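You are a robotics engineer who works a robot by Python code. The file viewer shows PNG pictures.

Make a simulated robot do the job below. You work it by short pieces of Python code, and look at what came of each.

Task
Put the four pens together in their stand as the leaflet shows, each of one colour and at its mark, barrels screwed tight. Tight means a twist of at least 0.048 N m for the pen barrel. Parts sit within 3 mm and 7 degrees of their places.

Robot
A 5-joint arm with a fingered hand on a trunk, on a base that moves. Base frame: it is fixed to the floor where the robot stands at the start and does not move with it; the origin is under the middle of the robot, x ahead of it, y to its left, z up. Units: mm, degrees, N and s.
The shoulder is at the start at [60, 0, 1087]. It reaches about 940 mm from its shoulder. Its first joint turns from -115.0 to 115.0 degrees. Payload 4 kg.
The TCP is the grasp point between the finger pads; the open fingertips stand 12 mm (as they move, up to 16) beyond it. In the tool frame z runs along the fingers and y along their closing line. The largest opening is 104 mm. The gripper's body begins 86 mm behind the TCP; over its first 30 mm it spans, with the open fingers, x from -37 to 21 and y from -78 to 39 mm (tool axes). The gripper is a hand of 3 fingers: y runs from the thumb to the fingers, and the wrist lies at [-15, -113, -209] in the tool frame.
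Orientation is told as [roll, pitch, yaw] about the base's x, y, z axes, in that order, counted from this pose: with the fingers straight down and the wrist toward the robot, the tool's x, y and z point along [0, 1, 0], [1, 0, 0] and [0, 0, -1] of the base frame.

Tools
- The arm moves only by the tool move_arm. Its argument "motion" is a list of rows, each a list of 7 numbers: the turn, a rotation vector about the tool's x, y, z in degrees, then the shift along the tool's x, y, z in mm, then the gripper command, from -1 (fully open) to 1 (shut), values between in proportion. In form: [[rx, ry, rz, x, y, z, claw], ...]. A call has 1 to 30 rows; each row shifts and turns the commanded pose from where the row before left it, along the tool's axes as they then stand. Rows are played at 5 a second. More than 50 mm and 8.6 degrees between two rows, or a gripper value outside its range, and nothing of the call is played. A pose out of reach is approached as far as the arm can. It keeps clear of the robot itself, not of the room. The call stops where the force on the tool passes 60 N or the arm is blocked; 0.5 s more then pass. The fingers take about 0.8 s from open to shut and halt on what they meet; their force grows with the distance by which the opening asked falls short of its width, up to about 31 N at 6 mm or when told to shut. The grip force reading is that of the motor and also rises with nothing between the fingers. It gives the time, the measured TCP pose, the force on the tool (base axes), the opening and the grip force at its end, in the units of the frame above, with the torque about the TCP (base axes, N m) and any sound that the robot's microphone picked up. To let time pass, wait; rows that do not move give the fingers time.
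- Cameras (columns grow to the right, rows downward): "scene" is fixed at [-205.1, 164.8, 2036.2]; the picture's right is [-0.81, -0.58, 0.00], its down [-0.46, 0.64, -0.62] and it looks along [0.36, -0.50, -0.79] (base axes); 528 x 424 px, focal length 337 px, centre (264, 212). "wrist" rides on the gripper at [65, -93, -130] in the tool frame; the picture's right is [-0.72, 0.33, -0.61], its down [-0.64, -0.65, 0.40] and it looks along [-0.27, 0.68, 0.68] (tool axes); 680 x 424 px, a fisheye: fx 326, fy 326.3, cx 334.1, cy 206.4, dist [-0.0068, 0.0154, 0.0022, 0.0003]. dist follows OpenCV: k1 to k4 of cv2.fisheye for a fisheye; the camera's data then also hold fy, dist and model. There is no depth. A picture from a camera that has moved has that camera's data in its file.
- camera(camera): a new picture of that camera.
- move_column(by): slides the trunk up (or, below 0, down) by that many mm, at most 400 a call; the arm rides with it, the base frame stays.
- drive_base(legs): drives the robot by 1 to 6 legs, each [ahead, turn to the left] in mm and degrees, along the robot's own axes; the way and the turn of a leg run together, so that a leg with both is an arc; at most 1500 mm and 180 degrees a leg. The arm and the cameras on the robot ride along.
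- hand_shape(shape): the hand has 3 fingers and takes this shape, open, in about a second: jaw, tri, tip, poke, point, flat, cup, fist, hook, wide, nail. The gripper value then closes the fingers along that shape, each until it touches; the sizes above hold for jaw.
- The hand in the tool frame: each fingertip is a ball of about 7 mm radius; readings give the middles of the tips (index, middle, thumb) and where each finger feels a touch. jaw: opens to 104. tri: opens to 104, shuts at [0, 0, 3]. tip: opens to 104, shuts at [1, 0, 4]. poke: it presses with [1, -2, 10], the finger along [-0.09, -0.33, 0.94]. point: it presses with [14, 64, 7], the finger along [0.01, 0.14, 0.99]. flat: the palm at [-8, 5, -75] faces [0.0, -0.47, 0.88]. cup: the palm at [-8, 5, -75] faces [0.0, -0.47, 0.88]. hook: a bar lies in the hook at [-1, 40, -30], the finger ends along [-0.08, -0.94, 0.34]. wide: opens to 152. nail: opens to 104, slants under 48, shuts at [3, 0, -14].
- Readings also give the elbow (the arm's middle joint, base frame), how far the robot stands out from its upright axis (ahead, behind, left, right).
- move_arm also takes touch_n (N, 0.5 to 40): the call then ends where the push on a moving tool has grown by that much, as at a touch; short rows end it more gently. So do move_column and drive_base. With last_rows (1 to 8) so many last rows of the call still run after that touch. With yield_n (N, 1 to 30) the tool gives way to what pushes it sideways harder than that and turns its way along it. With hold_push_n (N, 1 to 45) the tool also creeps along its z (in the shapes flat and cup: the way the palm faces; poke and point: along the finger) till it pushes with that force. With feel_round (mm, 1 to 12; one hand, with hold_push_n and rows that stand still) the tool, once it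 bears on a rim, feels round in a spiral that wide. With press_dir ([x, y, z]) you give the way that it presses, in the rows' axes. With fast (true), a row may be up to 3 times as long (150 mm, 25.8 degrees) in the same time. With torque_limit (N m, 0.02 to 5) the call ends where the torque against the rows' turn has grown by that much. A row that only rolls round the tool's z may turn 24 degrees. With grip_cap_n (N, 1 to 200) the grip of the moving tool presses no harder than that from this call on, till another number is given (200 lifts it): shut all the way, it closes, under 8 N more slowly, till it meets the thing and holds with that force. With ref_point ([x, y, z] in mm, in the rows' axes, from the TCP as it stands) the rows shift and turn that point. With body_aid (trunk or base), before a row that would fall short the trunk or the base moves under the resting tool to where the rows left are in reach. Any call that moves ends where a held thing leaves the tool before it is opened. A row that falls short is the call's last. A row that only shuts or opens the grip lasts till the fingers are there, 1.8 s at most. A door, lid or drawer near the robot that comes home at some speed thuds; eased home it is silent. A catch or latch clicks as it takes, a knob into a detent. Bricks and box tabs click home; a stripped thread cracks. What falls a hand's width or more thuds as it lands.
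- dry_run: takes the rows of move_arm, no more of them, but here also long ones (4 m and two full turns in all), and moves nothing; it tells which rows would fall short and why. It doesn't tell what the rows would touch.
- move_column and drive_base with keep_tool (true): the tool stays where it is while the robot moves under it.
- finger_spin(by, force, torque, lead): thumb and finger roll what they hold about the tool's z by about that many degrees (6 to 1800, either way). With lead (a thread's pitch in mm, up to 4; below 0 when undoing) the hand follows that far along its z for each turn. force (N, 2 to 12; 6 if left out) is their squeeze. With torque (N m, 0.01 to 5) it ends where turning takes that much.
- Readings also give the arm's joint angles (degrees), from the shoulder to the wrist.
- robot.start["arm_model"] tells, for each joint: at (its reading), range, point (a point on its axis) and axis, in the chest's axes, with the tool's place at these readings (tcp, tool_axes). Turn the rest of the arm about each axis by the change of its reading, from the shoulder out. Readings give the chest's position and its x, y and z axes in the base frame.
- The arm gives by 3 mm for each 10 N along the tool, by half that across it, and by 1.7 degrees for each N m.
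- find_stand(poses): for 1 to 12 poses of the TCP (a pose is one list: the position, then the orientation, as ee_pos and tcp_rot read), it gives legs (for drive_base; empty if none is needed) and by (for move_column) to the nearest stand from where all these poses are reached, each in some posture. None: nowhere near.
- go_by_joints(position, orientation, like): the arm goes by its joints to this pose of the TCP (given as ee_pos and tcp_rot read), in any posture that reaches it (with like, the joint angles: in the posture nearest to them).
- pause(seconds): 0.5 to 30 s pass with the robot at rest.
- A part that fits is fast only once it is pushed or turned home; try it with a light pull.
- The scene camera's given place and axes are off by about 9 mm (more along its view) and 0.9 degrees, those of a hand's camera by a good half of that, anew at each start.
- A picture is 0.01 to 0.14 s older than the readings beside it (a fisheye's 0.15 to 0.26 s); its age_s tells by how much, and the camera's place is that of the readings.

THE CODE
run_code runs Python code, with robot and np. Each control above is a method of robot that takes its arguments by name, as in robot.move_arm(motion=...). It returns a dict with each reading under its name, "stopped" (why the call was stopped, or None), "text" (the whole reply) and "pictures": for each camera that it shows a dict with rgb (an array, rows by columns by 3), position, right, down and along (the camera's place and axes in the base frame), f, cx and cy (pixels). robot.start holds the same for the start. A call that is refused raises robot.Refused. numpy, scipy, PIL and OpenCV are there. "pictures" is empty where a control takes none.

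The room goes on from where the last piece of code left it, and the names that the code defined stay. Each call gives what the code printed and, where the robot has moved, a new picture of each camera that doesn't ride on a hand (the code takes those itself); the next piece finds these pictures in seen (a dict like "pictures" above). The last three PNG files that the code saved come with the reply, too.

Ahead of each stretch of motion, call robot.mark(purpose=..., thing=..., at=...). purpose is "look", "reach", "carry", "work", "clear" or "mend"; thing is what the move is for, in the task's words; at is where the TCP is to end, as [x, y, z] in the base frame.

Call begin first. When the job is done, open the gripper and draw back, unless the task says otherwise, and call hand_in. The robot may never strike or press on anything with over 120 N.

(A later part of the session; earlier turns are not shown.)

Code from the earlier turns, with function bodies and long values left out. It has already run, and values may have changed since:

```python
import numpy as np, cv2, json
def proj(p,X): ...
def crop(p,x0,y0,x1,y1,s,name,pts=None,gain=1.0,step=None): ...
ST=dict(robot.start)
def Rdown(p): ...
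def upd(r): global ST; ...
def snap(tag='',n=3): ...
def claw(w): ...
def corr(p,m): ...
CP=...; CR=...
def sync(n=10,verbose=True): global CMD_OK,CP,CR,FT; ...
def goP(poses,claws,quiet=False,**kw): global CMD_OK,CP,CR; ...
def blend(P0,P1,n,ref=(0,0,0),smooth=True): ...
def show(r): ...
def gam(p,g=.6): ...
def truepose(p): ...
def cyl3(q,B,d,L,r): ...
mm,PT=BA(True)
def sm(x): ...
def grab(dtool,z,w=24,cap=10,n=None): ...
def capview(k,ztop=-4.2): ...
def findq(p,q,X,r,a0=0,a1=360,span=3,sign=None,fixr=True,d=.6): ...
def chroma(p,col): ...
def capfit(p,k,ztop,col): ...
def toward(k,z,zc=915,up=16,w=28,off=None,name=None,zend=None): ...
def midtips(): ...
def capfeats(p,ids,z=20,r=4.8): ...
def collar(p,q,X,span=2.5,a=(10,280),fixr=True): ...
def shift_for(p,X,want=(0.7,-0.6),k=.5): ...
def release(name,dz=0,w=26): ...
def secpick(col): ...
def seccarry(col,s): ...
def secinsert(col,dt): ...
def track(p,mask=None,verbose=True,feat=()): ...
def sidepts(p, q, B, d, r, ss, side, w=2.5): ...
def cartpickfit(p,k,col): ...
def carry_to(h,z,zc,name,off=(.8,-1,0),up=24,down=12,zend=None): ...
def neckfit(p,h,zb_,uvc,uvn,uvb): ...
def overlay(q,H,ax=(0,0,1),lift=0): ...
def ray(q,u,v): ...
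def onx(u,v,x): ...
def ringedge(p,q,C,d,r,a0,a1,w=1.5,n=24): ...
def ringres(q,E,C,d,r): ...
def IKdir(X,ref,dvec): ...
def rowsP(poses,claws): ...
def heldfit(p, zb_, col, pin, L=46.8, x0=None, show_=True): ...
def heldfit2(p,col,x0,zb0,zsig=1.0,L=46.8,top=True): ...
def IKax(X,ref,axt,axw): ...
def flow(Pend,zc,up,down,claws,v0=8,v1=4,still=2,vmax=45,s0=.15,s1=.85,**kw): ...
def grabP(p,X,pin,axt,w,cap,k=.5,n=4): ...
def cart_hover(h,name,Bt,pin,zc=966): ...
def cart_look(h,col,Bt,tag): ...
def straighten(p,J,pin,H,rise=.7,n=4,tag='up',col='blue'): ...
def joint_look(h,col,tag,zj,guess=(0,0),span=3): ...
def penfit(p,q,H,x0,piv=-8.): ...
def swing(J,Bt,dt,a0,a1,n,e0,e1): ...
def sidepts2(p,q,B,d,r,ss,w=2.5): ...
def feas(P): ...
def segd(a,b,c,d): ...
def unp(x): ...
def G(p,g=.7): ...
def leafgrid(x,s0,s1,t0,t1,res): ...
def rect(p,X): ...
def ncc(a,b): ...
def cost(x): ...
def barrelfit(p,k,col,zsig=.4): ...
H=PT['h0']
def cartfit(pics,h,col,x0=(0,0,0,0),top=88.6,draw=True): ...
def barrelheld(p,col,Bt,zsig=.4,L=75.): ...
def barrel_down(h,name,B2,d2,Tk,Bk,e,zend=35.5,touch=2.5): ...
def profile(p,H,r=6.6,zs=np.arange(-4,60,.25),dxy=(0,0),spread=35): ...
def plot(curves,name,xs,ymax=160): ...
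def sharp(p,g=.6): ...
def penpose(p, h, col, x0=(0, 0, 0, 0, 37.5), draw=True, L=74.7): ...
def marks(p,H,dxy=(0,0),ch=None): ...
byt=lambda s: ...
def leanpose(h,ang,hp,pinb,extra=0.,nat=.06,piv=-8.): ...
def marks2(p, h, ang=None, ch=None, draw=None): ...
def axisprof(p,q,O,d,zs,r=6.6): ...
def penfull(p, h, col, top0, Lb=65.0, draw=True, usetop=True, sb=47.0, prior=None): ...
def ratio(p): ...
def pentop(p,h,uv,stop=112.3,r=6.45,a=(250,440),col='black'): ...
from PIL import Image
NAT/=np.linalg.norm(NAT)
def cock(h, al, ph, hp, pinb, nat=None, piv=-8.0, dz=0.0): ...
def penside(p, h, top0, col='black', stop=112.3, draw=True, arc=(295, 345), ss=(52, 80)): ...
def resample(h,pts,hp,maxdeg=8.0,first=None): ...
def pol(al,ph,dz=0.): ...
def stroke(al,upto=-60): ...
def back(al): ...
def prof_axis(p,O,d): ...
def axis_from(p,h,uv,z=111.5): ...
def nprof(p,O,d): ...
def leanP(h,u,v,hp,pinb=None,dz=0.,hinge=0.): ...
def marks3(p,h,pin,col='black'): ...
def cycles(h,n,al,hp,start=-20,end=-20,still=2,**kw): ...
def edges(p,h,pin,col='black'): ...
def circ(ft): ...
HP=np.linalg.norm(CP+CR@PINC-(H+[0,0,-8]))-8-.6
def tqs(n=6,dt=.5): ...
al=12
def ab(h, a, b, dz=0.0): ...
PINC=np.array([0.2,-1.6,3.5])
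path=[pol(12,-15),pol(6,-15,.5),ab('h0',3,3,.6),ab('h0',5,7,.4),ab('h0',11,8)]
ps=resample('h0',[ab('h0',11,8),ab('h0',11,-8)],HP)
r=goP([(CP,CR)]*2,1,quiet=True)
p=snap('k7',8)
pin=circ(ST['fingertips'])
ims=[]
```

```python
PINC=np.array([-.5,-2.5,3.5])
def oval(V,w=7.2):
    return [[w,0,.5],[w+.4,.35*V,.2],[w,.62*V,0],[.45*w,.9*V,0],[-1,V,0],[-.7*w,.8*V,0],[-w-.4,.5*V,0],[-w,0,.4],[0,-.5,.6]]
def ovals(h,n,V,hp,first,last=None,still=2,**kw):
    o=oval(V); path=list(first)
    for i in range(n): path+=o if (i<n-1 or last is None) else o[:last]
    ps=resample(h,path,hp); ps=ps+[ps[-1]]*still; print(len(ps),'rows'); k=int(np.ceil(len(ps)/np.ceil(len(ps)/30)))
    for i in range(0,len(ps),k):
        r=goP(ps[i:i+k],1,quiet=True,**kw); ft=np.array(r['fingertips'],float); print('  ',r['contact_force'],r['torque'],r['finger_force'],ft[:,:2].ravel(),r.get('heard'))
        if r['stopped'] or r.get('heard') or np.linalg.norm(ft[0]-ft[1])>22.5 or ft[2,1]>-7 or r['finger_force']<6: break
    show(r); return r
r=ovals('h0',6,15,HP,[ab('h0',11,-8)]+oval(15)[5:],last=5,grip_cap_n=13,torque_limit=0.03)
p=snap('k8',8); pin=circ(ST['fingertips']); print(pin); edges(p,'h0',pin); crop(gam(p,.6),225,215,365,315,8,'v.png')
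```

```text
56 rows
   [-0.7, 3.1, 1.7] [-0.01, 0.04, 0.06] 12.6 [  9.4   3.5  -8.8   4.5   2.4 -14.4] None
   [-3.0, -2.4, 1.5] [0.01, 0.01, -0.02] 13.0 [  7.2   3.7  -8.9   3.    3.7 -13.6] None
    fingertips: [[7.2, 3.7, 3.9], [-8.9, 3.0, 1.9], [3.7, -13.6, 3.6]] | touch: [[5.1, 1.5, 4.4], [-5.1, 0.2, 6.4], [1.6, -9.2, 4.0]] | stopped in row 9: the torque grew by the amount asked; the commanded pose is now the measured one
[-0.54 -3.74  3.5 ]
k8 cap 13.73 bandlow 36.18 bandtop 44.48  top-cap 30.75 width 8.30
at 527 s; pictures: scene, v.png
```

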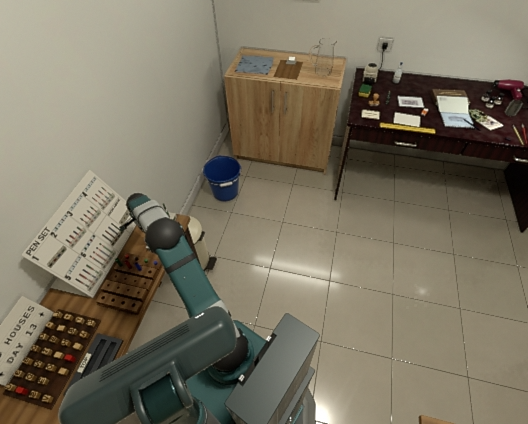

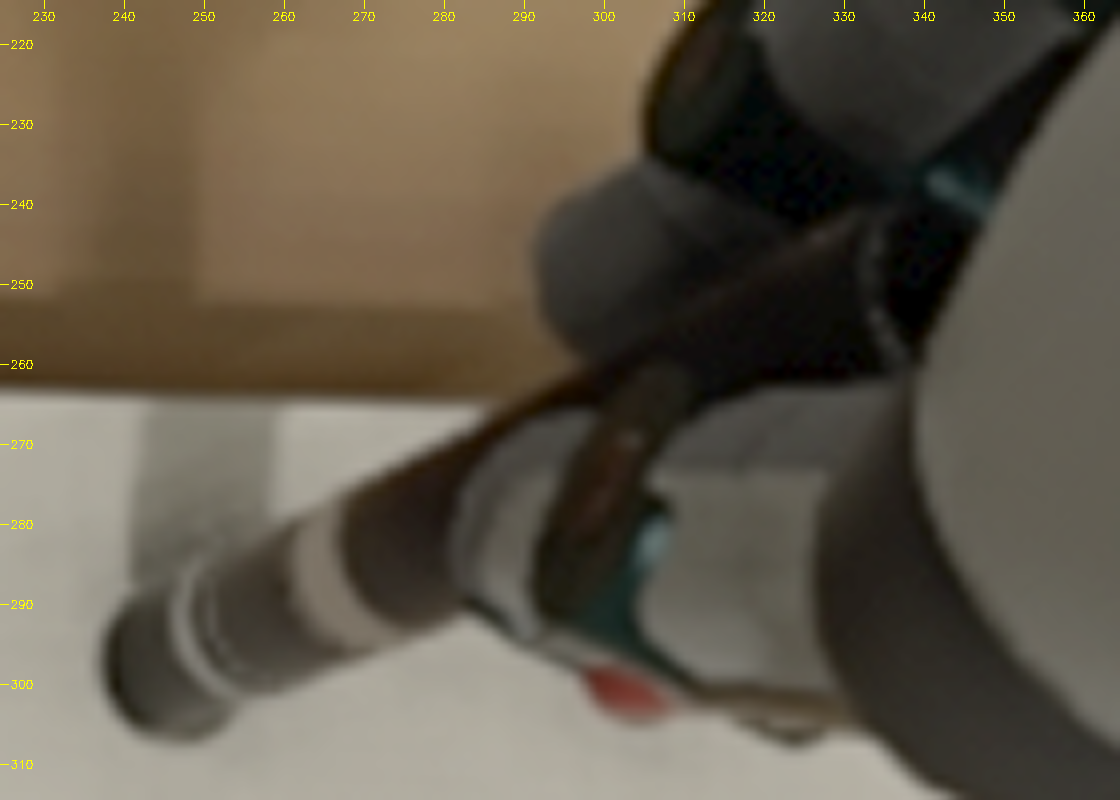

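```python
sync(); PINC=np.array([-.5,-3.3,3.5])
def uv_now(h):
    H=PT[h]; d=CR@NAT; ey=Rdown(H)[:,1]; ex=np.cross([0,0,1.],ey); al=np.degrees(np.arccos(d[2])); n=np.hypot(d@ex,d@ey)+1e-9; return [al*(d@ex)/n,al*(d@ey)/n,0]
u0=uv_now('h0'); print(u0)
ps=resample('h0',[u0,[u0[0],5,.3],[0,0,.5]],HP,maxdeg=6); r=goP(ps+[ps[-1]]*2,1); show(r)
P0=(CP.copy(),CR.copy()); Pg=IKax(H+[0,0,85],np.array([0,.8,3.3]),NAT,np.array([0,0,1.]))
r=goP([P0,Pg,Pg,Pg],claw(26)); show(r)
p=snap('k9',8); O3,d3=penside(p,'h0',(0,0),stop=109.6); nprof(p,O3,d3); edges(p,'h0',truepose(p)[1].T@(O3+84*d3-truepose(p)[0]))
```

```text
cmd [ 678.39 -202.8   913.12] [ -2.01  10.15 -15.7 ] tips [  9.21   3.03   4.14  -9.7    2.91   1.88   2.87 -14.04   3.91] rms 0.25
[np.float64(3.029517381804313), np.float64(13.391980189658476), 0]
t 528.2 pos [660.5, -200.4, 916.0] rot [0.1, -3.5, -20.1] F [0.4, 1.2, -0.6] T [-0.01, -0.01, 0.03] w 2.1 ff 12.7 stop None
    mean force: [-0.1, 0.3, 0.06] | fingertips: [[8.4, 4.0, 4.2], [-9.6, 3.8, 1.9], [2.9, -11.9, 2.9]] | touch: [[5.0, 2.6, 4.1], [-6.4, 1.8, 3.5], [2.1, -7.1, 4.0]]
t 530.3 pos [655.5, -199.2, 917.3] rot [0.1, -3.4, -20.1] F [-0.2, -1.4, 0.0] T [0.04, 0.0, 0.02] w 26.5 ff 0.2 stop None
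    mean force: [-0.39, 0.1, 0.12] | fingertips: [[9.2, 20.3, 4.0], [-9.7, 20.4, 4.5], [-0.2, -20.0, 2.6]]
top [-0.6  -0.94] lean 0.5 s 84.9 in tool [-1.31  1.89  3.47] [-0.01  0.06 -1.  ]
k9 13.710246287286282 44.080305978655815 30.370059691369534
k9 cap 13.74 bandlow 36.70 bandtop 44.03  top-cap 30.30 width 7.33
at 530 s; pictures: scene, v.png
```

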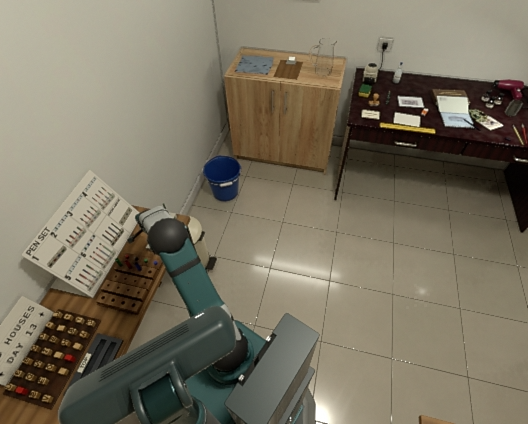

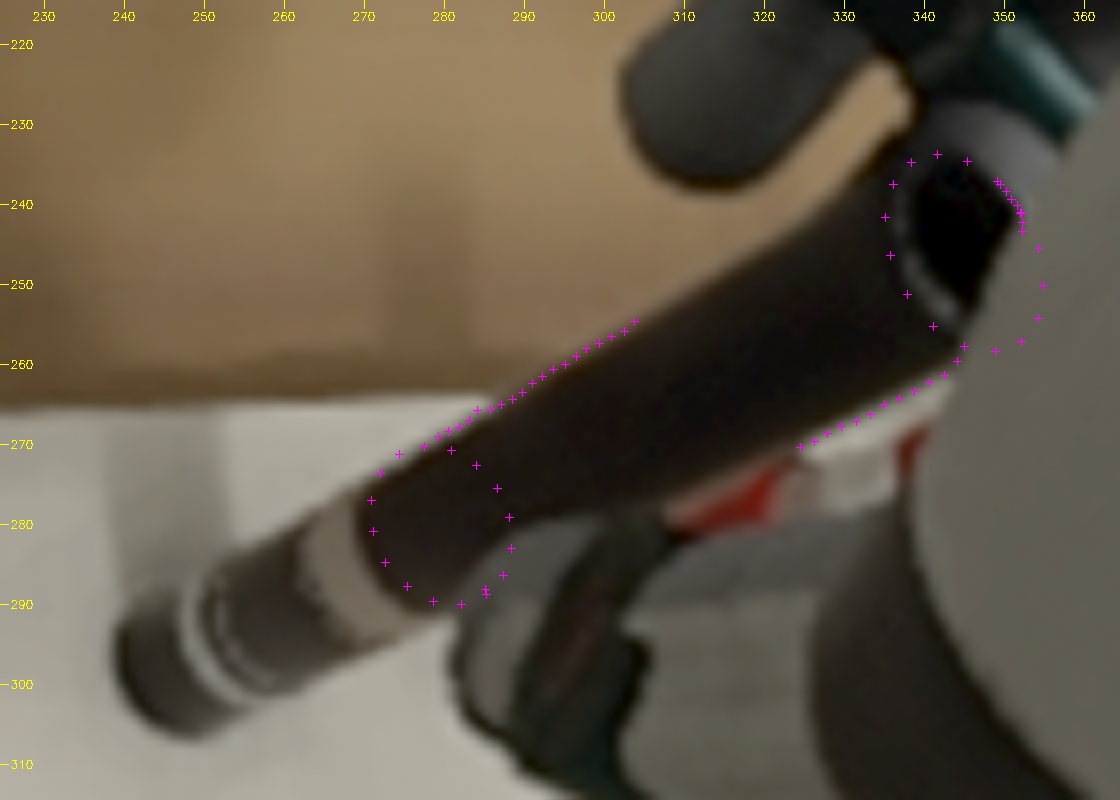

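```python
r=goP([(CP,CR)]*2,1,grip_cap_n=13); show(r)
PINC=circ(ST['fingertips']); print(PINC); PINC[1]-=1
HP=np.linalg.norm(CP+CR@PINC-(H+[0,0,-8]))-8-.8; print(HP)
path=[[0,0,.8],ab('h0',2,7,.6),ab('h0',6,9,.3),ab('h0',12,8)]
ps=resample('h0',path,HP); r=goP(ps,1); show(r)
ps=resample('h0',[ab('h0',12,8),ab('h0',12.5,-8),ab('h0',11,-11.5),ab('h0',4,-12)],HP); print(len(ps))
r=goP(ps,1,torque_limit=0.07); show(r)
PINC0=PINC; PINC=circ(ST['fingertips']); print(PINC); r=tqs(6); PINC=PINC0
```

```text
t 531.9 pos [655.6, -199.3, 917.2] rot [0.1, -3.4, -20.1] F [0.9, -1.1, -0.2] T [-0.02, 0.01, -0.01] w 4.2 ff 12.6 stop None
    mean force: [0.08, -0.1, 0.05] | fingertips: [[9.9, 8.3, 4.2], [-8.9, 9.0, 4.1], [0.4, -10.4, 2.0]] | touch: [[6.4, 5.2, 4.0], [-5.2, 4.0, 4.8], [0.4, -4.9, 3.0]]
[0.23 1.45 3.5 ]
83.98021667373331
t 533.2 pos [668.5, -182.0, 914.2] rot [-11.8, 4.9, 0.5] F [-2.8, -3.5, 5.1] T [-0.03, 0.02, -0.03] w 4.6 ff 12.5 stop None
    fingertips: [[9.1, 7.2, 3.0], [-9.4, 6.1, 4.5], [-0.1, -11.7, 2.7]] | touch: [[5.3, 3.1, 3.3], [-5.6, 3.1, 6.1], [-0.5, -6.7, 3.5]]
5
t 534.6 pos [669.7, -213.2, 915.0] rot [4.5, 8.3, -28.8] F [-1.6, 5.4, 2.6] T [0.05, 0.04, 0.03] w 3.8 ff 12.8 stop None
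    fingertips: [[7.9, 6.1, 4.5], [-9.4, 6.1, 4.5], [-0.6, -12.0, 3.1]] | touch: [[5.7, 3.3, 4.3], [-6.3, 3.4, 4.2], [-0.2, -7.5, 2.9]]
[-0.75 -0.88  3.5 ]
axial [ 0.05  0.06  0.06 -0.01  0.02  0.01] mean 0.032 T tool [-0.01 -0.   -0.03] F tool [ 3.13 -3.51 -2.24]
at 538 s; pictures: scene
```

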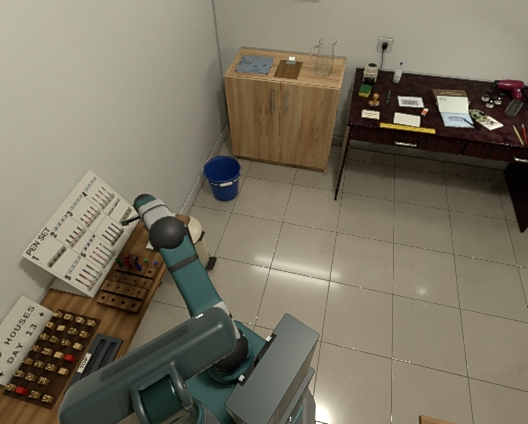

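```python
u0=uv_now('h0'); print(u0)
ps=resample('h0',[u0,[u0[0],2,.5],[0,0,.8],[7,0,.8]],HP); r=goP(ps,1); show(r)
FIN=[[7,0,.8],[9,5,.3],[9,10.5,0],[4,15,0],[-1,17.3,0],[-6,14,0],[-11,8.5,0]]
ps=resample('h0',FIN,HP); print(len(ps))
r=goP(ps,1,torque_limit=0.05); show(r)
PINC0=PINC; PINC=circ(ST['fingertips']); print(PINC); r=tqs(8); PINC=PINC0
```

```text
[np.float64(-6.432391158692308), np.float64(10.891480272224321), 0]
t 539.3 pos [661.3, -189.7, 915.5] rot [-6.9, -2.2, -9.4] F [0.2, -0.4, -0.2] T [0.01, -0.01, -0.02] w 1.2 ff 12.7 stop None
    fingertips: [[9.1, 8.9, 3.7], [-9.2, 7.6, 3.7], [-0.1, -10.6, 3.0]] | touch: [[5.8, 4.5, 4.1], [-5.3, 3.7, 4.7], [-0.7, -5.2, 3.3]]
7
t 541.2 pos [664.6, -218.8, 914.6] rot [8.3, 7.9, -35.5] F [0.3, 3.7, 4.4] T [0.03, -0.01, 0.09] w 1.0 ff 12.7 stop None
    fingertips: [[9.1, 8.9, 3.7], [-9.2, 6.5, 3.6], [-1.7, -9.4, 3.2]] | touch: [[5.6, 6.1, 3.7], [-4.5, 3.8, 6.6], [0.2, -5.1, 3.0]]
[0.77 1.48 3.5 ]
axial [0.01 0.05 0.01 0.04 0.02 0.02 0.04 0.01] mean 0.025 T tool [-0.    0.01 -0.02] F tool [ 2.89 -3.83 -3.36]
at 545 s; pictures: scene
```

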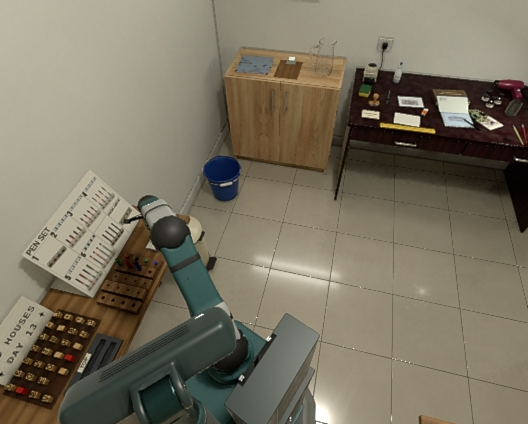

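```python
u0=uv_now('h0'); print(u0)
ps=resample('h0',[u0,[-9,2,.3],[-5,0,.8],[0,0,.8],[7,0,.8]],HP); r=goP(ps,1); show(r)
FIN=[[7,0,.8],[9,5,-3],[9,10.5,-6],[4,15,-7],[-1,17.3,-7],[-6,14,-7],[-11,8.5,-7]]
ps=resample('h0',FIN,HP); print(len(ps))
r=goP(ps,1,torque_limit=0.05); show(r)
PINC0=PINC; PINC=circ(ST['fingertips']); print(PINC); r=tqs(8); PINC=PINC0
```

```text
[np.float64(-10.995952083275958), np.float64(8.50523580940428), 0]
t 546.8 pos [661.0, -188.6, 916.9] rot [-6.8, -2.3, -9.7] F [-0.3, -0.9, 1.0] T [-0.02, 0.0, 0.0] w 2.5 ff 9.3 stop None
    fingertips: [[10.2, 9.0, 4.8], [-8.9, 5.3, 2.8], [-0.7, -9.3, 2.3]] | touch: [[6.0, 7.6, 3.6], [-3.7, 3.8, 5.7], [-0.1, -4.3, 2.6]]
7
t 548.8 pos [669.0, -217.9, 906.3] rot [6.4, 9.1, -32.5] F [-0.4, 0.2, 0.2] T [0.0, 0.05, -0.03] w 0.4 ff 12.8 stop stopped in row 7: the held thing left the tool; the commanded pose is now the measured one
    fingertips: [[7.8, 2.1, 2.9], [-9.0, 4.5, 3.2], [-1.1, -4.2, 1.1]] | stopped in row 7: the held thing left the tool; the commanded pose is now the measured one
[-0.45  4.32  3.5 ]
axial [-0.04 -0.03  0.01  0.   -0.    0.01  0.03 -0.02] mean -0.004 T tool [-0.01  0.01  0.01] F tool [-0.07  0.01 -0.07]
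at 553 s; pictures: scene
```

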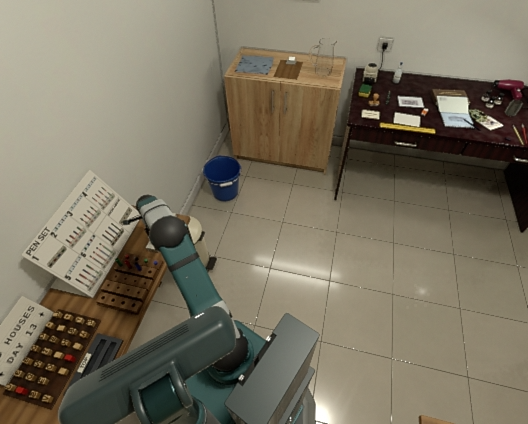

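```python
p=snap('slip',6); crop(gam(p,.6),205,195,385,335,7,'v.png'); Image.fromarray(gam(p,.7)).resize((1360,848),Image.LANCZOS).save('w.png')
```

```text
at 553 s; pictures: v.png, w.png
```

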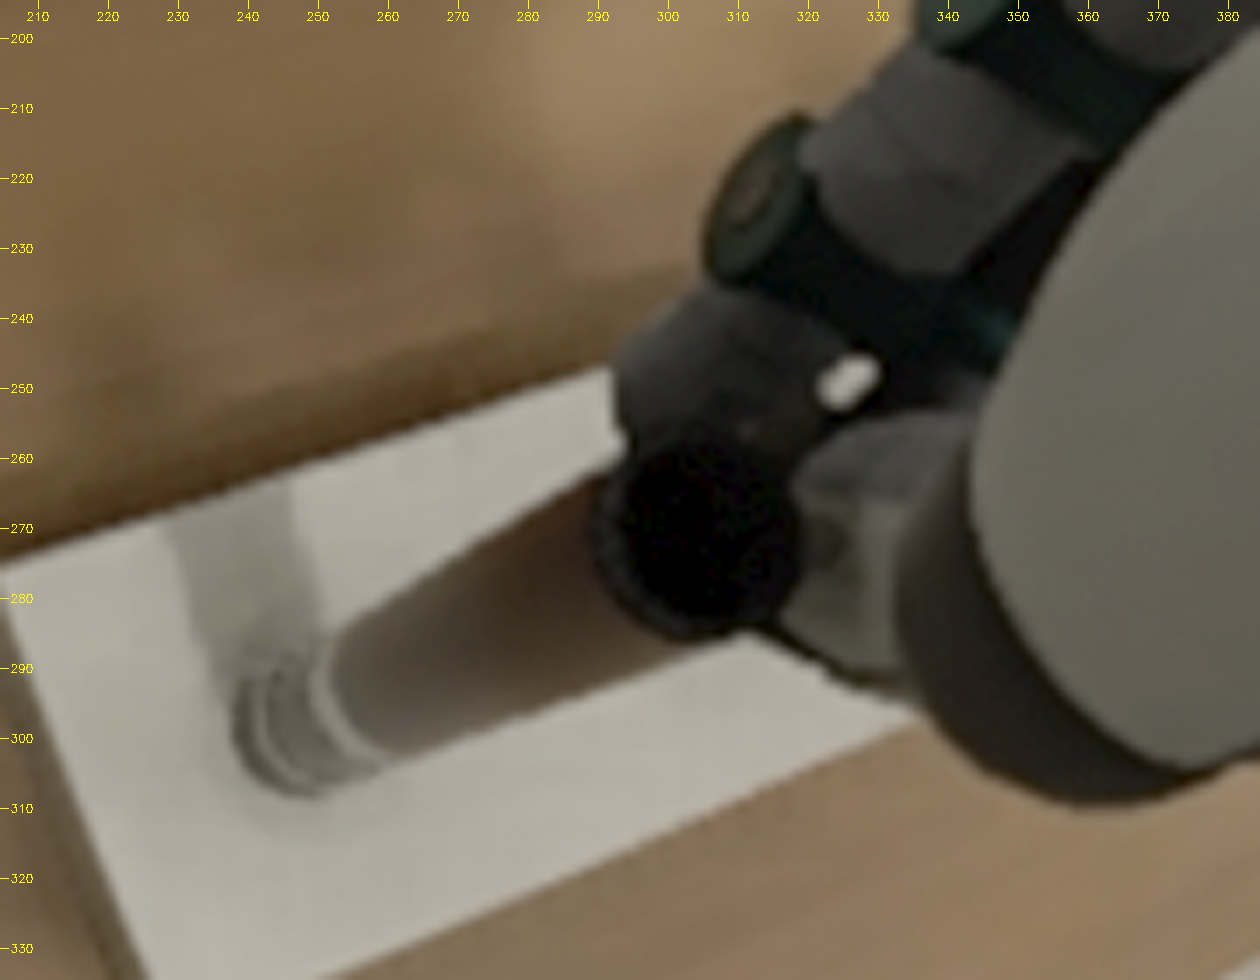

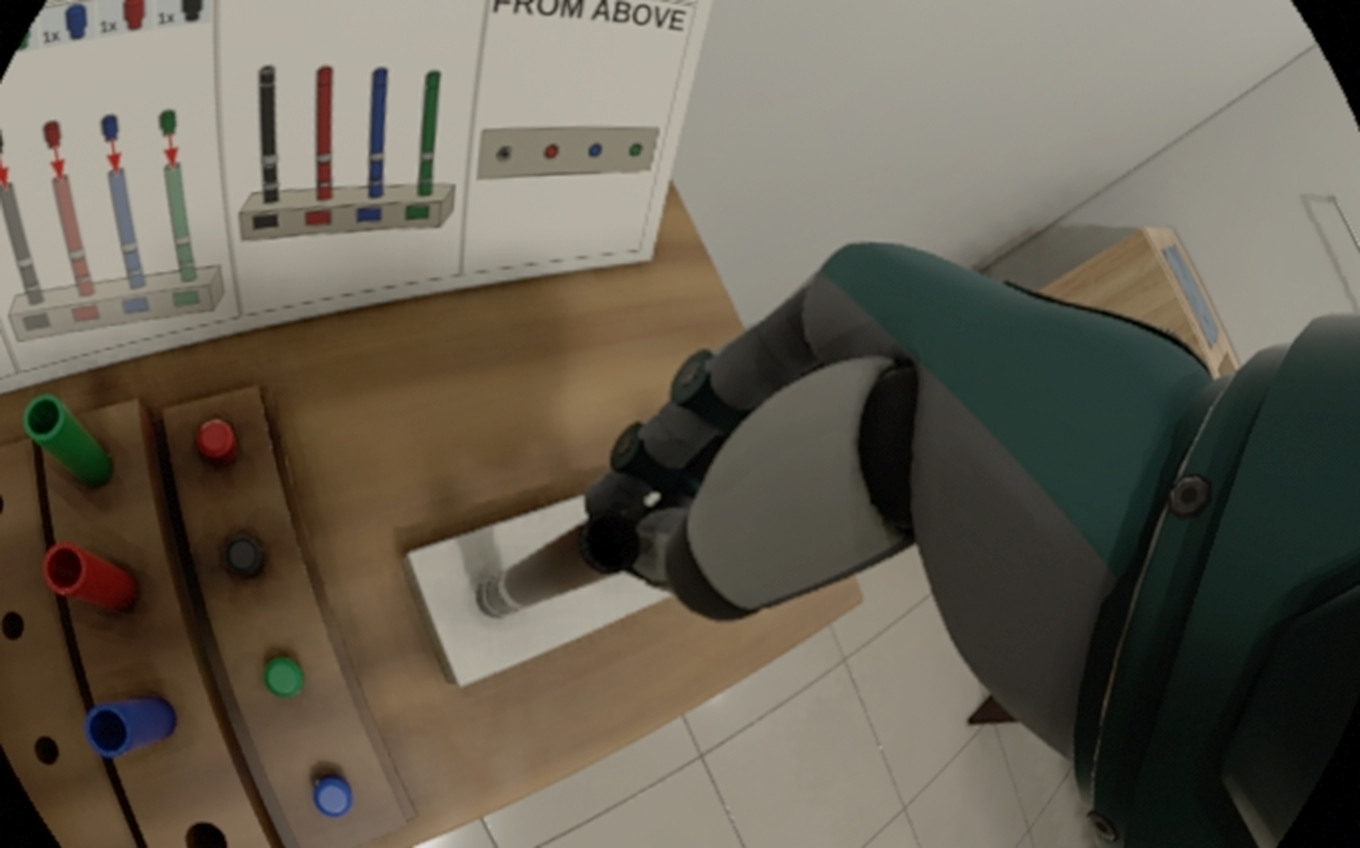

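```python
O_,d_=axis_from(p,'h0',(304.5,271.3),109.5); t,R=truepose(p)
print(O_+109.5*d_-H,np.degrees(np.arccos(d_[2])),[R.T@(O_+s*d_-t) for s in (75,90,109)])
q=corr(p,mm); crop(gam(p,.6),205,195,385,335,7,'v.png',pts=cyl3(q,O_+44*d_,d_,65.5,6.55))
```

```text
[ -0.66   2.01 109.48] 1.0313397816021548 [array([ 10.33, -20.98,   6.58]), array([ 12.17, -23.54,  -8.09]), array([ 14.5 , -26.78, -26.66])]
at 553 s; pictures: v.png
```

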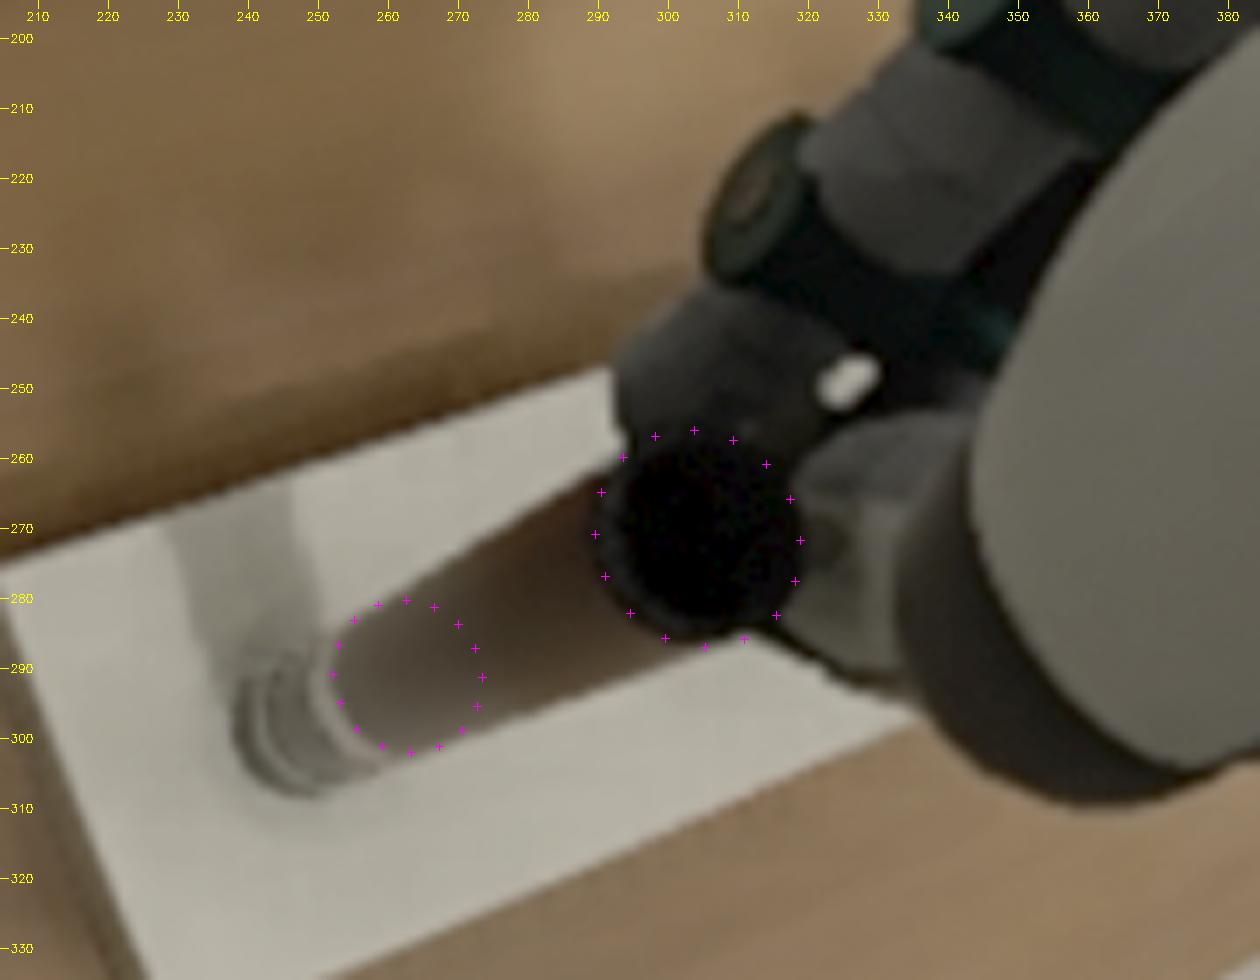

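```python
sync(); P0=(CP.copy(),CR.copy()); xt=CR[:,0]*[1,1,0]
Pg=IKax(H+[-.3,.6,92],np.array([0,1.0,3.3]),NAT,np.array([0,0,1.])); Pa=(Pg[0]+[0,0,32],Pg[1])
robot.mark(purpose='mend',thing='black pen barrel',at=[float(v) for v in Pg[0]])
ps=[(P0[0]-xt*a+[0,0,z],P0[1]) for a,z in ((1.5,3),(2,14),(2,30),(1,44))]
ps+=blend(ps[-1],Pa,4,smooth=False); ps+=[Pa]
cl=[1,1,1,1]+[claw(30)]*5
r=goP(ps+[Pa],cl+[claw(30)]); show(r)
p=snap('over3',6); track(p); q=corr(p,mm); O_,d_=pentop(p,'h0',proj(q,H+[0,0,109.5]),stop=109.6,a=(230,440)); nprof(p,O_,d_);
```

```text
cmd [ 669.12 -219.08  906.15] [  6.44   9.03 -32.58] tips [ 7.97  2.05  2.02 -9.04  4.06  3.11 -0.83 -4.08  1.09] rms 0.27
t 555.1 pos [655.3, -198.8, 956.2] rot [0.1, -3.4, -19.9] F [-0.3, 0.4, 0.3] T [0.0, -0.01, 0.0] w 30.6 ff 0.1 stop None
    mean force: [0.03, 0.18, 0.09] | fingertips: [[9.6, 20.6, 4.5], [-9.4, 21.9, 3.9], [-0.1, -22.6, 2.8]]
track dp [ 0.77 -0.31 -1.02 -0.   -0.    0.01] {'back': 32, 'front': 44, 'left': 23}
top [  0.37  -0.16 109.6 ] lean 0.2 at 84 in tool [-0.36 -0.77 42.37] [ 0.    0.06 -1.  ]
over3 13.143756121397018 43.51313732750714 30.36938120611012
at 555 s; pictures: scene, v.png
```

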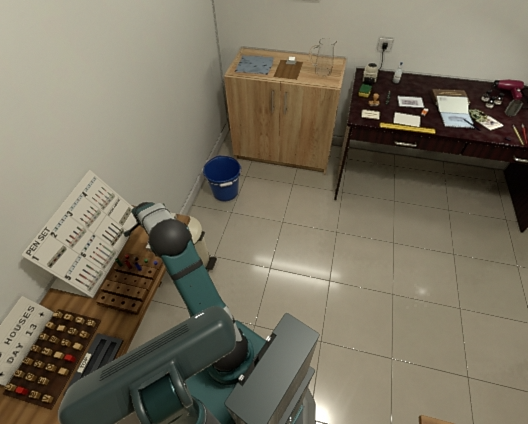

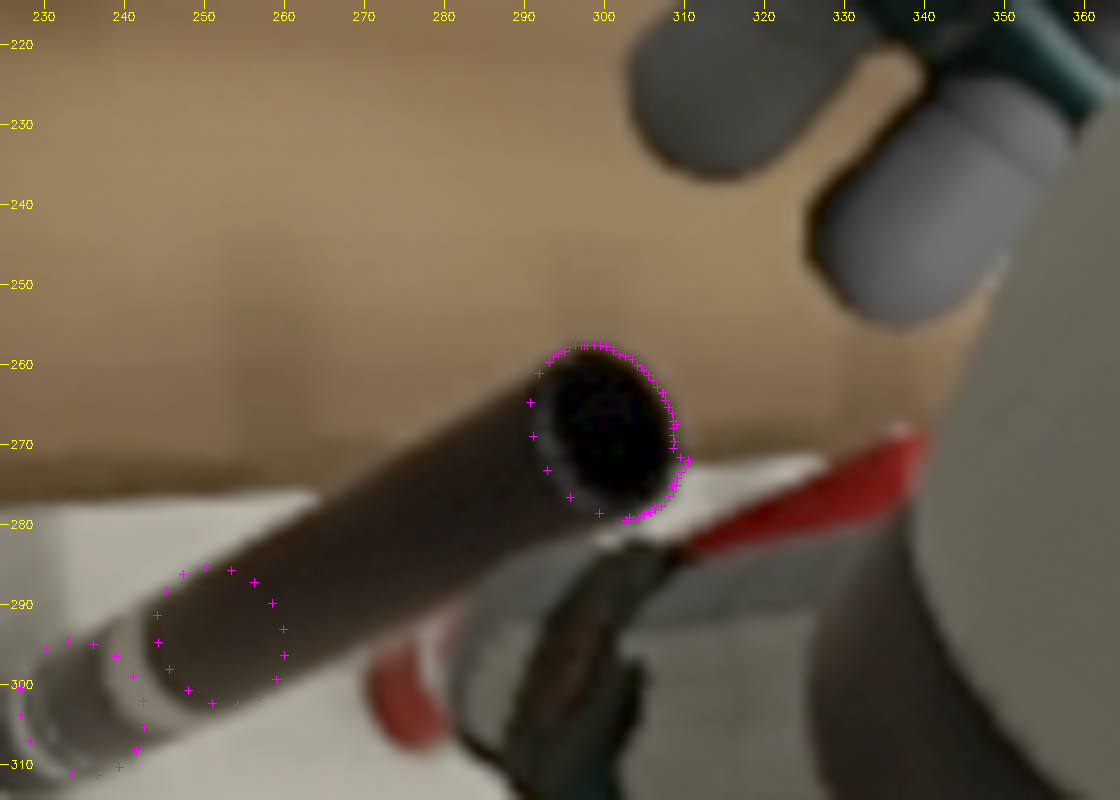

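```python
Pg=IKax(O_+92*d_+[-.3,0,0],np.array([0,1.0,3.3]),NAT,np.array([0,0,1.]))
robot.mark(purpose='reach',thing='black pen barrel',at=[float(v) for v in Pg[0]])
r=goP([(Pg[0]+[0,0,z],Pg[1]) for z in (24,13,4,0,0,0)],[claw(24)]*5+[1],grip_cap_n=15); r=goP([Pg],1); show(r)
PINC=circ(ST['fingertips']); print(PINC); PINC[1]-=1
HP=np.linalg.norm(CP+CR@PINC-(H+[0,0,-8]))-8-.8; print(HP)
robot.mark(purpose='work',thing='black pen barrel (screw tight)',at=[float(v) for v in leanP('h0',-5,16.5,HP)[0]])
ps=resample('h0',[[0,0,.8],[7,0,.8]],HP); r=goP(ps,1,quiet=True)
FIN=[[7,0,.8],[8.5,6,.3],[7.5,12,0],[4,16,0],[-1,17.3,0],[-5.5,16.3,0]]
ps=resample('h0',FIN,HP); print(len(ps))
r=goP(ps,1,torque_limit=0.05); show(r)
PINC0=PINC; PINC=circ(ST['fingertips']); print(PINC); r=tqs(6); PINC=PINC0
```

```text
t 557.3 pos [656.2, -200.6, 922.6] rot [0.2, -3.4, -20.1] F [0.2, 0.5, 0.4] T [0.01, 0.02, -0.02] w 5.3 ff 10.8 stop None
t 557.6 pos [656.2, -200.6, 922.6] rot [0.2, -3.4, -20.1] F [-0.3, 0.4, 0.3] T [0.0, -0.04, 0.04] w 4.0 ff 10.1 stop None
    mean force: [-0.49, 0.52, -0.45] | fingertips: [[8.7, 8.0, 4.2], [-9.1, 8.8, 4.4], [-0.3, -10.3, 3.0]] | touch: [[4.7, 4.7, 3.9], [-5.0, 6.0, 3.5], [0.3, -3.5, 3.0]]
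[-0.52  1.17  3.5 ]
90.95520964362957
5
t 560.0 pos [677.5, -213.1, 920.9] rot [3.2, 13.7, -27.3] F [-6.5, 7.8, 5.2] T [0.02, 0.0, -0.01] w 2.5 ff 15.1 stop None
    fingertips: [[9.1, 4.7, 2.5], [-9.2, 6.2, 2.3], [-0.5, -13.0, 4.4]] | touch: [[5.7, 2.7, 3.3], [-4.6, 2.3, 4.5], [0.6, -8.4, 5.1]]
[-0.62 -1.48  3.5 ]
axial [ 0.   -0.   -0.01  0.01  0.02  0.  ] mean 0.003 T tool [-0.01  0.   -0.  ] F tool [ 2.42 -4.83 -2.24]
at 563 s; pictures: scene
```

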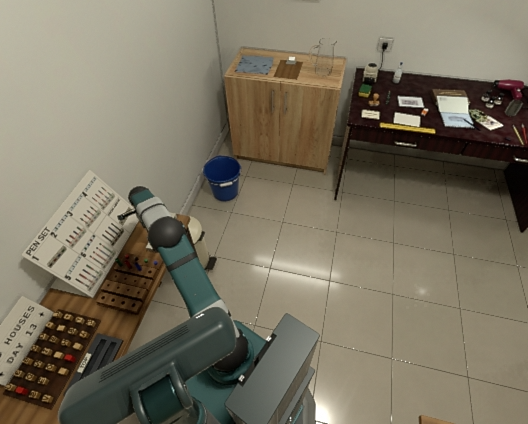

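```python
def grip_state():
    ft=np.array(ST['fingertips'],float); c=circ(ft); an=np.degrees(np.arctan2(ft[:,1]-c[1],ft[:,0]-c[0])); print('  centre',c[:2],'r %.1f'%np.linalg.norm(ft[0,:2]-c[:2]),'angles',an.round(0),'ff',ST['finger_force']); return c
a0=8.7
for a1 in (2.5,-3.5):
    ps=resample('h0',[ab('h0',a0,-14.7),ab('h0',a1,-14.5)],HP); r=goP(ps,1,torque_limit=0.05); a0=a1
    PINC0=PINC; PINC=grip_state(); r=tqs(5); PINC=PINC0
```

```text
t 563.7 pos [670.3, -219.9, 921.0] rot [6.5, 9.8, -32.9] F [-0.3, 3.6, 6.5] T [0.01, -0.04, 0.03] w 1.8 ff 15.5 stop None
  centre [0.14 1.95] r 11.6 angles [ 32. 143. -92.] ff 15.5
axial [ 0.04  0.04  0.02 -0.    0.03] mean 0.028 T tool [ 0.01 -0.   -0.03] F tool [ 3.33 -3.95 -3.78]
t 567.2 pos [661.0, -221.9, 922.0] rot [10.2, 7.6, -38.7] F [-0.7, 3.5, 4.6] T [0.03, -0.02, 0.01] w 2.8 ff 15.1 stop None
  centre [-1.04  1.39] r 11.0 angles [ 38. 137. -86.] ff 15.1
axial [0.04 0.02 0.01 0.03 0.03] mean 0.025 T tool [-0.01 -0.   -0.03] F tool [ 2.86 -3.71 -3.91]
at 570 s; pictures: scene
```

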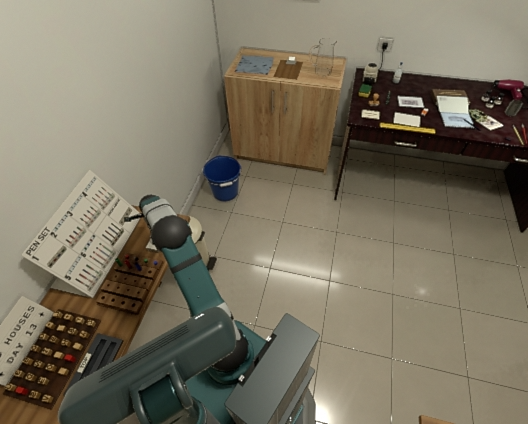

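```python
u0=uv_now('h0'); print(u0)
ps=resample('h0',[u0,[-9,1,.3],[-5,-.5,.8],[0,0,.8],[5,1,.8],[5,8,0],[3.5,13,-2],[2.5,16.5,-4]],HP); r=goP(ps+[ps[-1]]*4,1); show(r); grip_state(); print(CR.T@np.array(r['mean force']))
```

```text
[np.float64(-13.228472418746724), np.float64(6.892569603398698), 0]
t 572.0 pos [680.1, -204.4, 918.3] rot [-1.3, 13.8, -16.5] F [-16.2, 0.9, 9.0] T [0.03, 0.12, -0.03] w 3.3 ff 15.0 stop None
    mean force: [-15.29, 1.64, 9.03] | fingertips: [[8.4, 1.6, 2.0], [-10.5, 3.8, 0.9], [-1.7, -15.2, 4.2]] | touch: [[4.0, -0.6, 1.8], [-5.5, -0.2, 1.5], [-1.9, -11.2, 4.0]]
  centre [-1.8  -3.71] r 11.5 angles [ 27. 139. -90.] ff 15.0
[ -2.89 -16.79  -5.27]
at 572 s; pictures: scene
```

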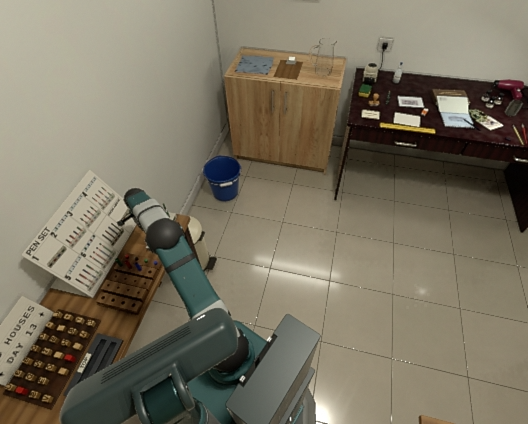

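```python
P=leanP('h0',2.5,14.3,HP,dz=-4); r=goP([P]*4,1); show(r); grip_state(); print(CR.T@np.array(r['mean force']))
```

```text
t 572.9 pos [677.4, -204.5, 919.2] rot [-1.7, 11.5, -16.3] F [-12.5, 0.5, 7.8] T [0.01, 0.08, -0.05] w 3.3 ff 15.0 stop None
    mean force: [-12.33, 0.76, 8.52] | fingertips: [[8.4, 1.6, 2.0], [-10.5, 3.8, 0.9], [-1.7, -15.2, 4.2]] | touch: [[4.5, -1.6, 2.0], [-6.2, 0.5, 3.4], [-1.2, -9.7, 4.0]]
  centre [-1.8  -3.71] r 11.5 angles [ 27. 139. -90.] ff 15.0
[ -2.92 -13.45  -5.99]
at 573 s; pictures: scene
```

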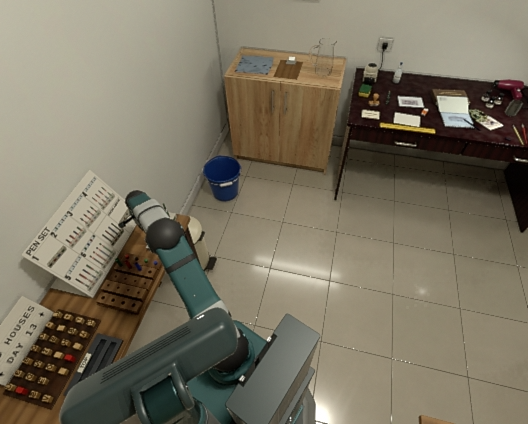

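```python
ps=[leanP('h0',2.5,v,HP,dz=-4) for v in (12.8,11.8,11.8)]; r=goP(ps,1); print(CR.T@np.array(r['contact_force']))
ps=[leanP('h0',u,11.8,HP,dz=-4) for u in (1,-.5,-2,-3.5)]
r=goP(ps,1,torque_limit=0.06); show(r)
PINC0=PINC; PINC=grip_state(); r=tqs(8); PINC=PINC0
```

```text
t 573.9 pos [674.9, -202.9, 921.4] rot [-1.8, 8.8, -16.3] F [-8.7, -1.7, 6.8] T [0.01, 0.1, -0.01] w 3.5 ff 15.3 stop None
[-4.25 -8.79 -5.43]
t 575.1 pos [672.5, -209.1, 920.0] rot [2.3, 8.8, -24.4] F [-5.8, 8.0, 7.2] T [0.07, 0.03, 0.02] w 3.5 ff 14.9 stop None
    fingertips: [[8.2, 3.1, 1.7], [-10.0, 5.2, 1.6], [-3.3, -14.0, 3.6]] | touch: [[4.2, 0.8, 1.6], [-6.3, 0.8, 1.9], [-2.1, -8.9, 2.8]]
  centre [-1.69 -2.67] r 11.4 angles [ 30. 137. -98.] ff 14.9
axial [0.04 0.03 0.05 0.02 0.   0.03 0.01 0.04] mean 0.026 T tool [ 0.04  0.01 -0.03] F tool [ 5.15 -9.1  -5.17]
at 579 s; pictures: scene
```

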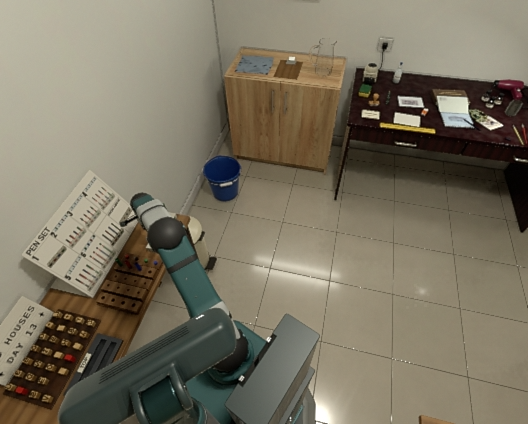

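```python
ps=[leanP('h0',*ab('h0',a,-10.6)[:2],HP,dz=-4) for a in (4.5,2.3,0,-2.3)]
r=goP(ps,1,torque_limit=0.06); show(r)
PINC0=PINC; PINC=grip_state(); r=tqs(8); PINC=PINC0
```

```text
t 580.3 pos [659.8, -212.7, 921.0] rot [7.8, 4.0, -33.3] F [-0.1, 10.3, 5.3] T [0.06, 0.02, 0.03] w 1.6 ff 14.7 stop None
    fingertips: [[8.7, 5.9, 4.2], [-9.8, 4.1, 1.1], [-1.7, -10.6, 2.4]] | touch: [[5.0, 5.0, 3.8], [-4.5, 2.5, 4.4], [-1.0, -7.3, 3.7]]
  centre [-0.05 -0.11] r 10.6 angles [ 34. 157. -99.] ff 14.7
axial [0.02 0.05 0.03 0.06 0.05 0.03 0.03 0.  ] mean 0.034 T tool [ 0.    0.01 -0.03] F tool [ 8.81 -7.29 -3.45]
at 584 s; pictures: scene
```

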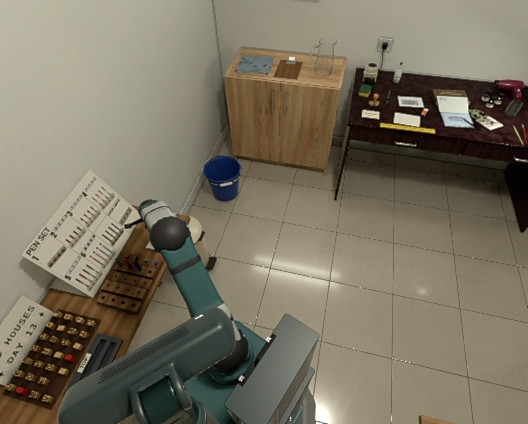

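```python
def tighten(h,A=10.,B=10.3,dz=-4,end=0.,lim=0.06,n=6,start=None):
    global PINC
    u0=start or uv_now(h)
    ps=resample(h,[[u0[0],u0[1],dz if np.hypot(*u0[:2])>8 else .8],ab(h,-1,-4,.3),[0,-.5,.8],[7,0,.5],ab(h,A,3,dz)],HP); r=goP(ps,1,quiet=True); print('start F',CR.T@np.array(r['contact_force']),r['stopped'],r.get('heard')); grip_state()
    if r['stopped']: return r
    ps=resample(h,[ab(h,A,3,dz),ab(h,A,-5,dz),ab(h,A-1.2,-B+1.2,dz),ab(h,A-5,-B,dz),ab(h,end,-B,dz)],HP,maxdeg=6)
    r=goP(ps,1,torque_limit=lim); print(r.get('heard'))
    P0=PINC; PINC=grip_state()
    if n: tqs(n)
    PINC=P0; return r
r=tighten('h0',n=8)
```

```text
start F [-1.93 -3.5  -2.23] None None
  centre [0.32 0.98] r 11.2 angles [  39.  171. -100.] ff 15.4
t 587.7 pos [666.1, -213.4, 921.0] rot [5.5, 4.9, -29.6] F [-1.3, 1.3, 0.5] T [-0.03, -0.01, 0.02] w 1.0 ff 15.4 stop stopped in row 6: the torque grew by the amount asked; the commanded pose is now the measured one
None
  centre [1.86 2.51] r 11.3 angles [  28.  166. -105.] ff 15.4
axial [ 0.03 -0.01  0.03  0.04  0.01  0.06  0.02  0.07] mean 0.031 T tool [-0.04 -0.02 -0.03] F tool [ 1.24 -1.58 -1.28]
at 592 s; pictures: scene
```

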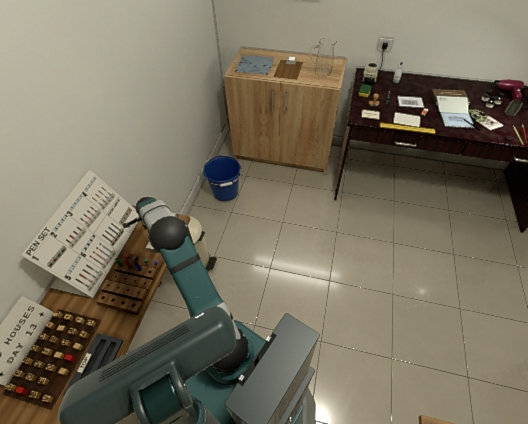

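```python
sync(); PINC=np.array([1.2,1.3,3.5]); u0=uv_now('h0'); print(u0, np.linalg.norm(CP+CR@PINC-(H+[0,0,-8]))-8-HP)
ps=resample('h0',[[u0[0],u0[1],-1],ab('h0',1,-10,-3.5),ab('h0',-7,-10,-3.5)],HP,maxdeg=5)
r=goP(ps,1,torque_limit=0.06); show(r)
P0=PINC; PINC=grip_state(); tqs(8); PINC=P0
```

```text
cmd [ 666.4  -214.49  920.23] [  5.69   5.02 -29.88] tips [10.93  8.18  4.03 -9.03  5.05  2.06 -1.15 -7.94  3.01] rms 0.25
[np.float64(-7.077529918788061), np.float64(7.327028529737259), 0] -1.4810723231132243
t 592.9 pos [649.8, -219.7, 919.7] rot [11.2, 1.6, -37.7] F [0.6, 2.1, 4.4] T [-0.02, -0.07, 0.06] w 1.0 ff 14.9 stop None
    fingertips: [[11.8, 7.9, 4.4], [-9.1, 5.3, 1.5], [-2.2, -7.6, 2.1]] | touch: [[7.1, 6.3, 3.6], [-3.7, 2.9, 5.9], [0.3, -3.1, 3.3]]
  centre [1.82 2.84] r 11.2 angles [  27.  167. -111.] ff 14.9
axial [ 0.    0.02  0.01  0.03  0.03  0.03 -0.02  0.  ] mean 0.012 T tool [-0.03 -0.   -0.01] F tool [ 1.97 -1.92 -3.73]
at 597 s; pictures: scene
```

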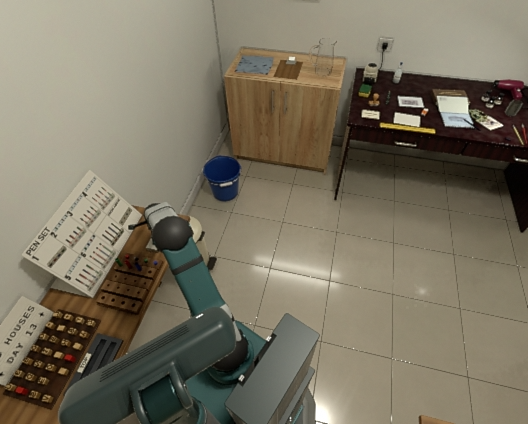

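```python
p=snap('k10',8)
ims=[]
for tg in ('tri3','k6','k9','k3','k5','k10'):
    pp=byt(tg); q=corr(pp,mm); u,v=proj(q,H+[0,0,0]); 
    im=np.array(Image.fromarray(gam(pp,.55)).crop((int(u)-16,int(v)-36,int(u)+44,int(v)+16)).resize((480,416),Image.BICUBIC)).copy()
    a=np.linspace(0,2*np.pi,24); ring=proj(q,H+np.c_[7.2*np.cos(a),7.2*np.sin(a),0*a])
    for x,y in ring: cv2.circle(im,(int((x-int(u)+16+.5)*8),int((y-int(v)+36+.5)*8)),2,(255,0,255),-1)
    cv2.putText(im,tg,(5,20),0,.7,(255,255,0),2); ims.append(im)
Image.fromarray(np.vstack([np.hstack(ims[:3]),np.hstack(ims[3:])])).save('w.png')
```

```text
at 597 s; pictures: w.png
```

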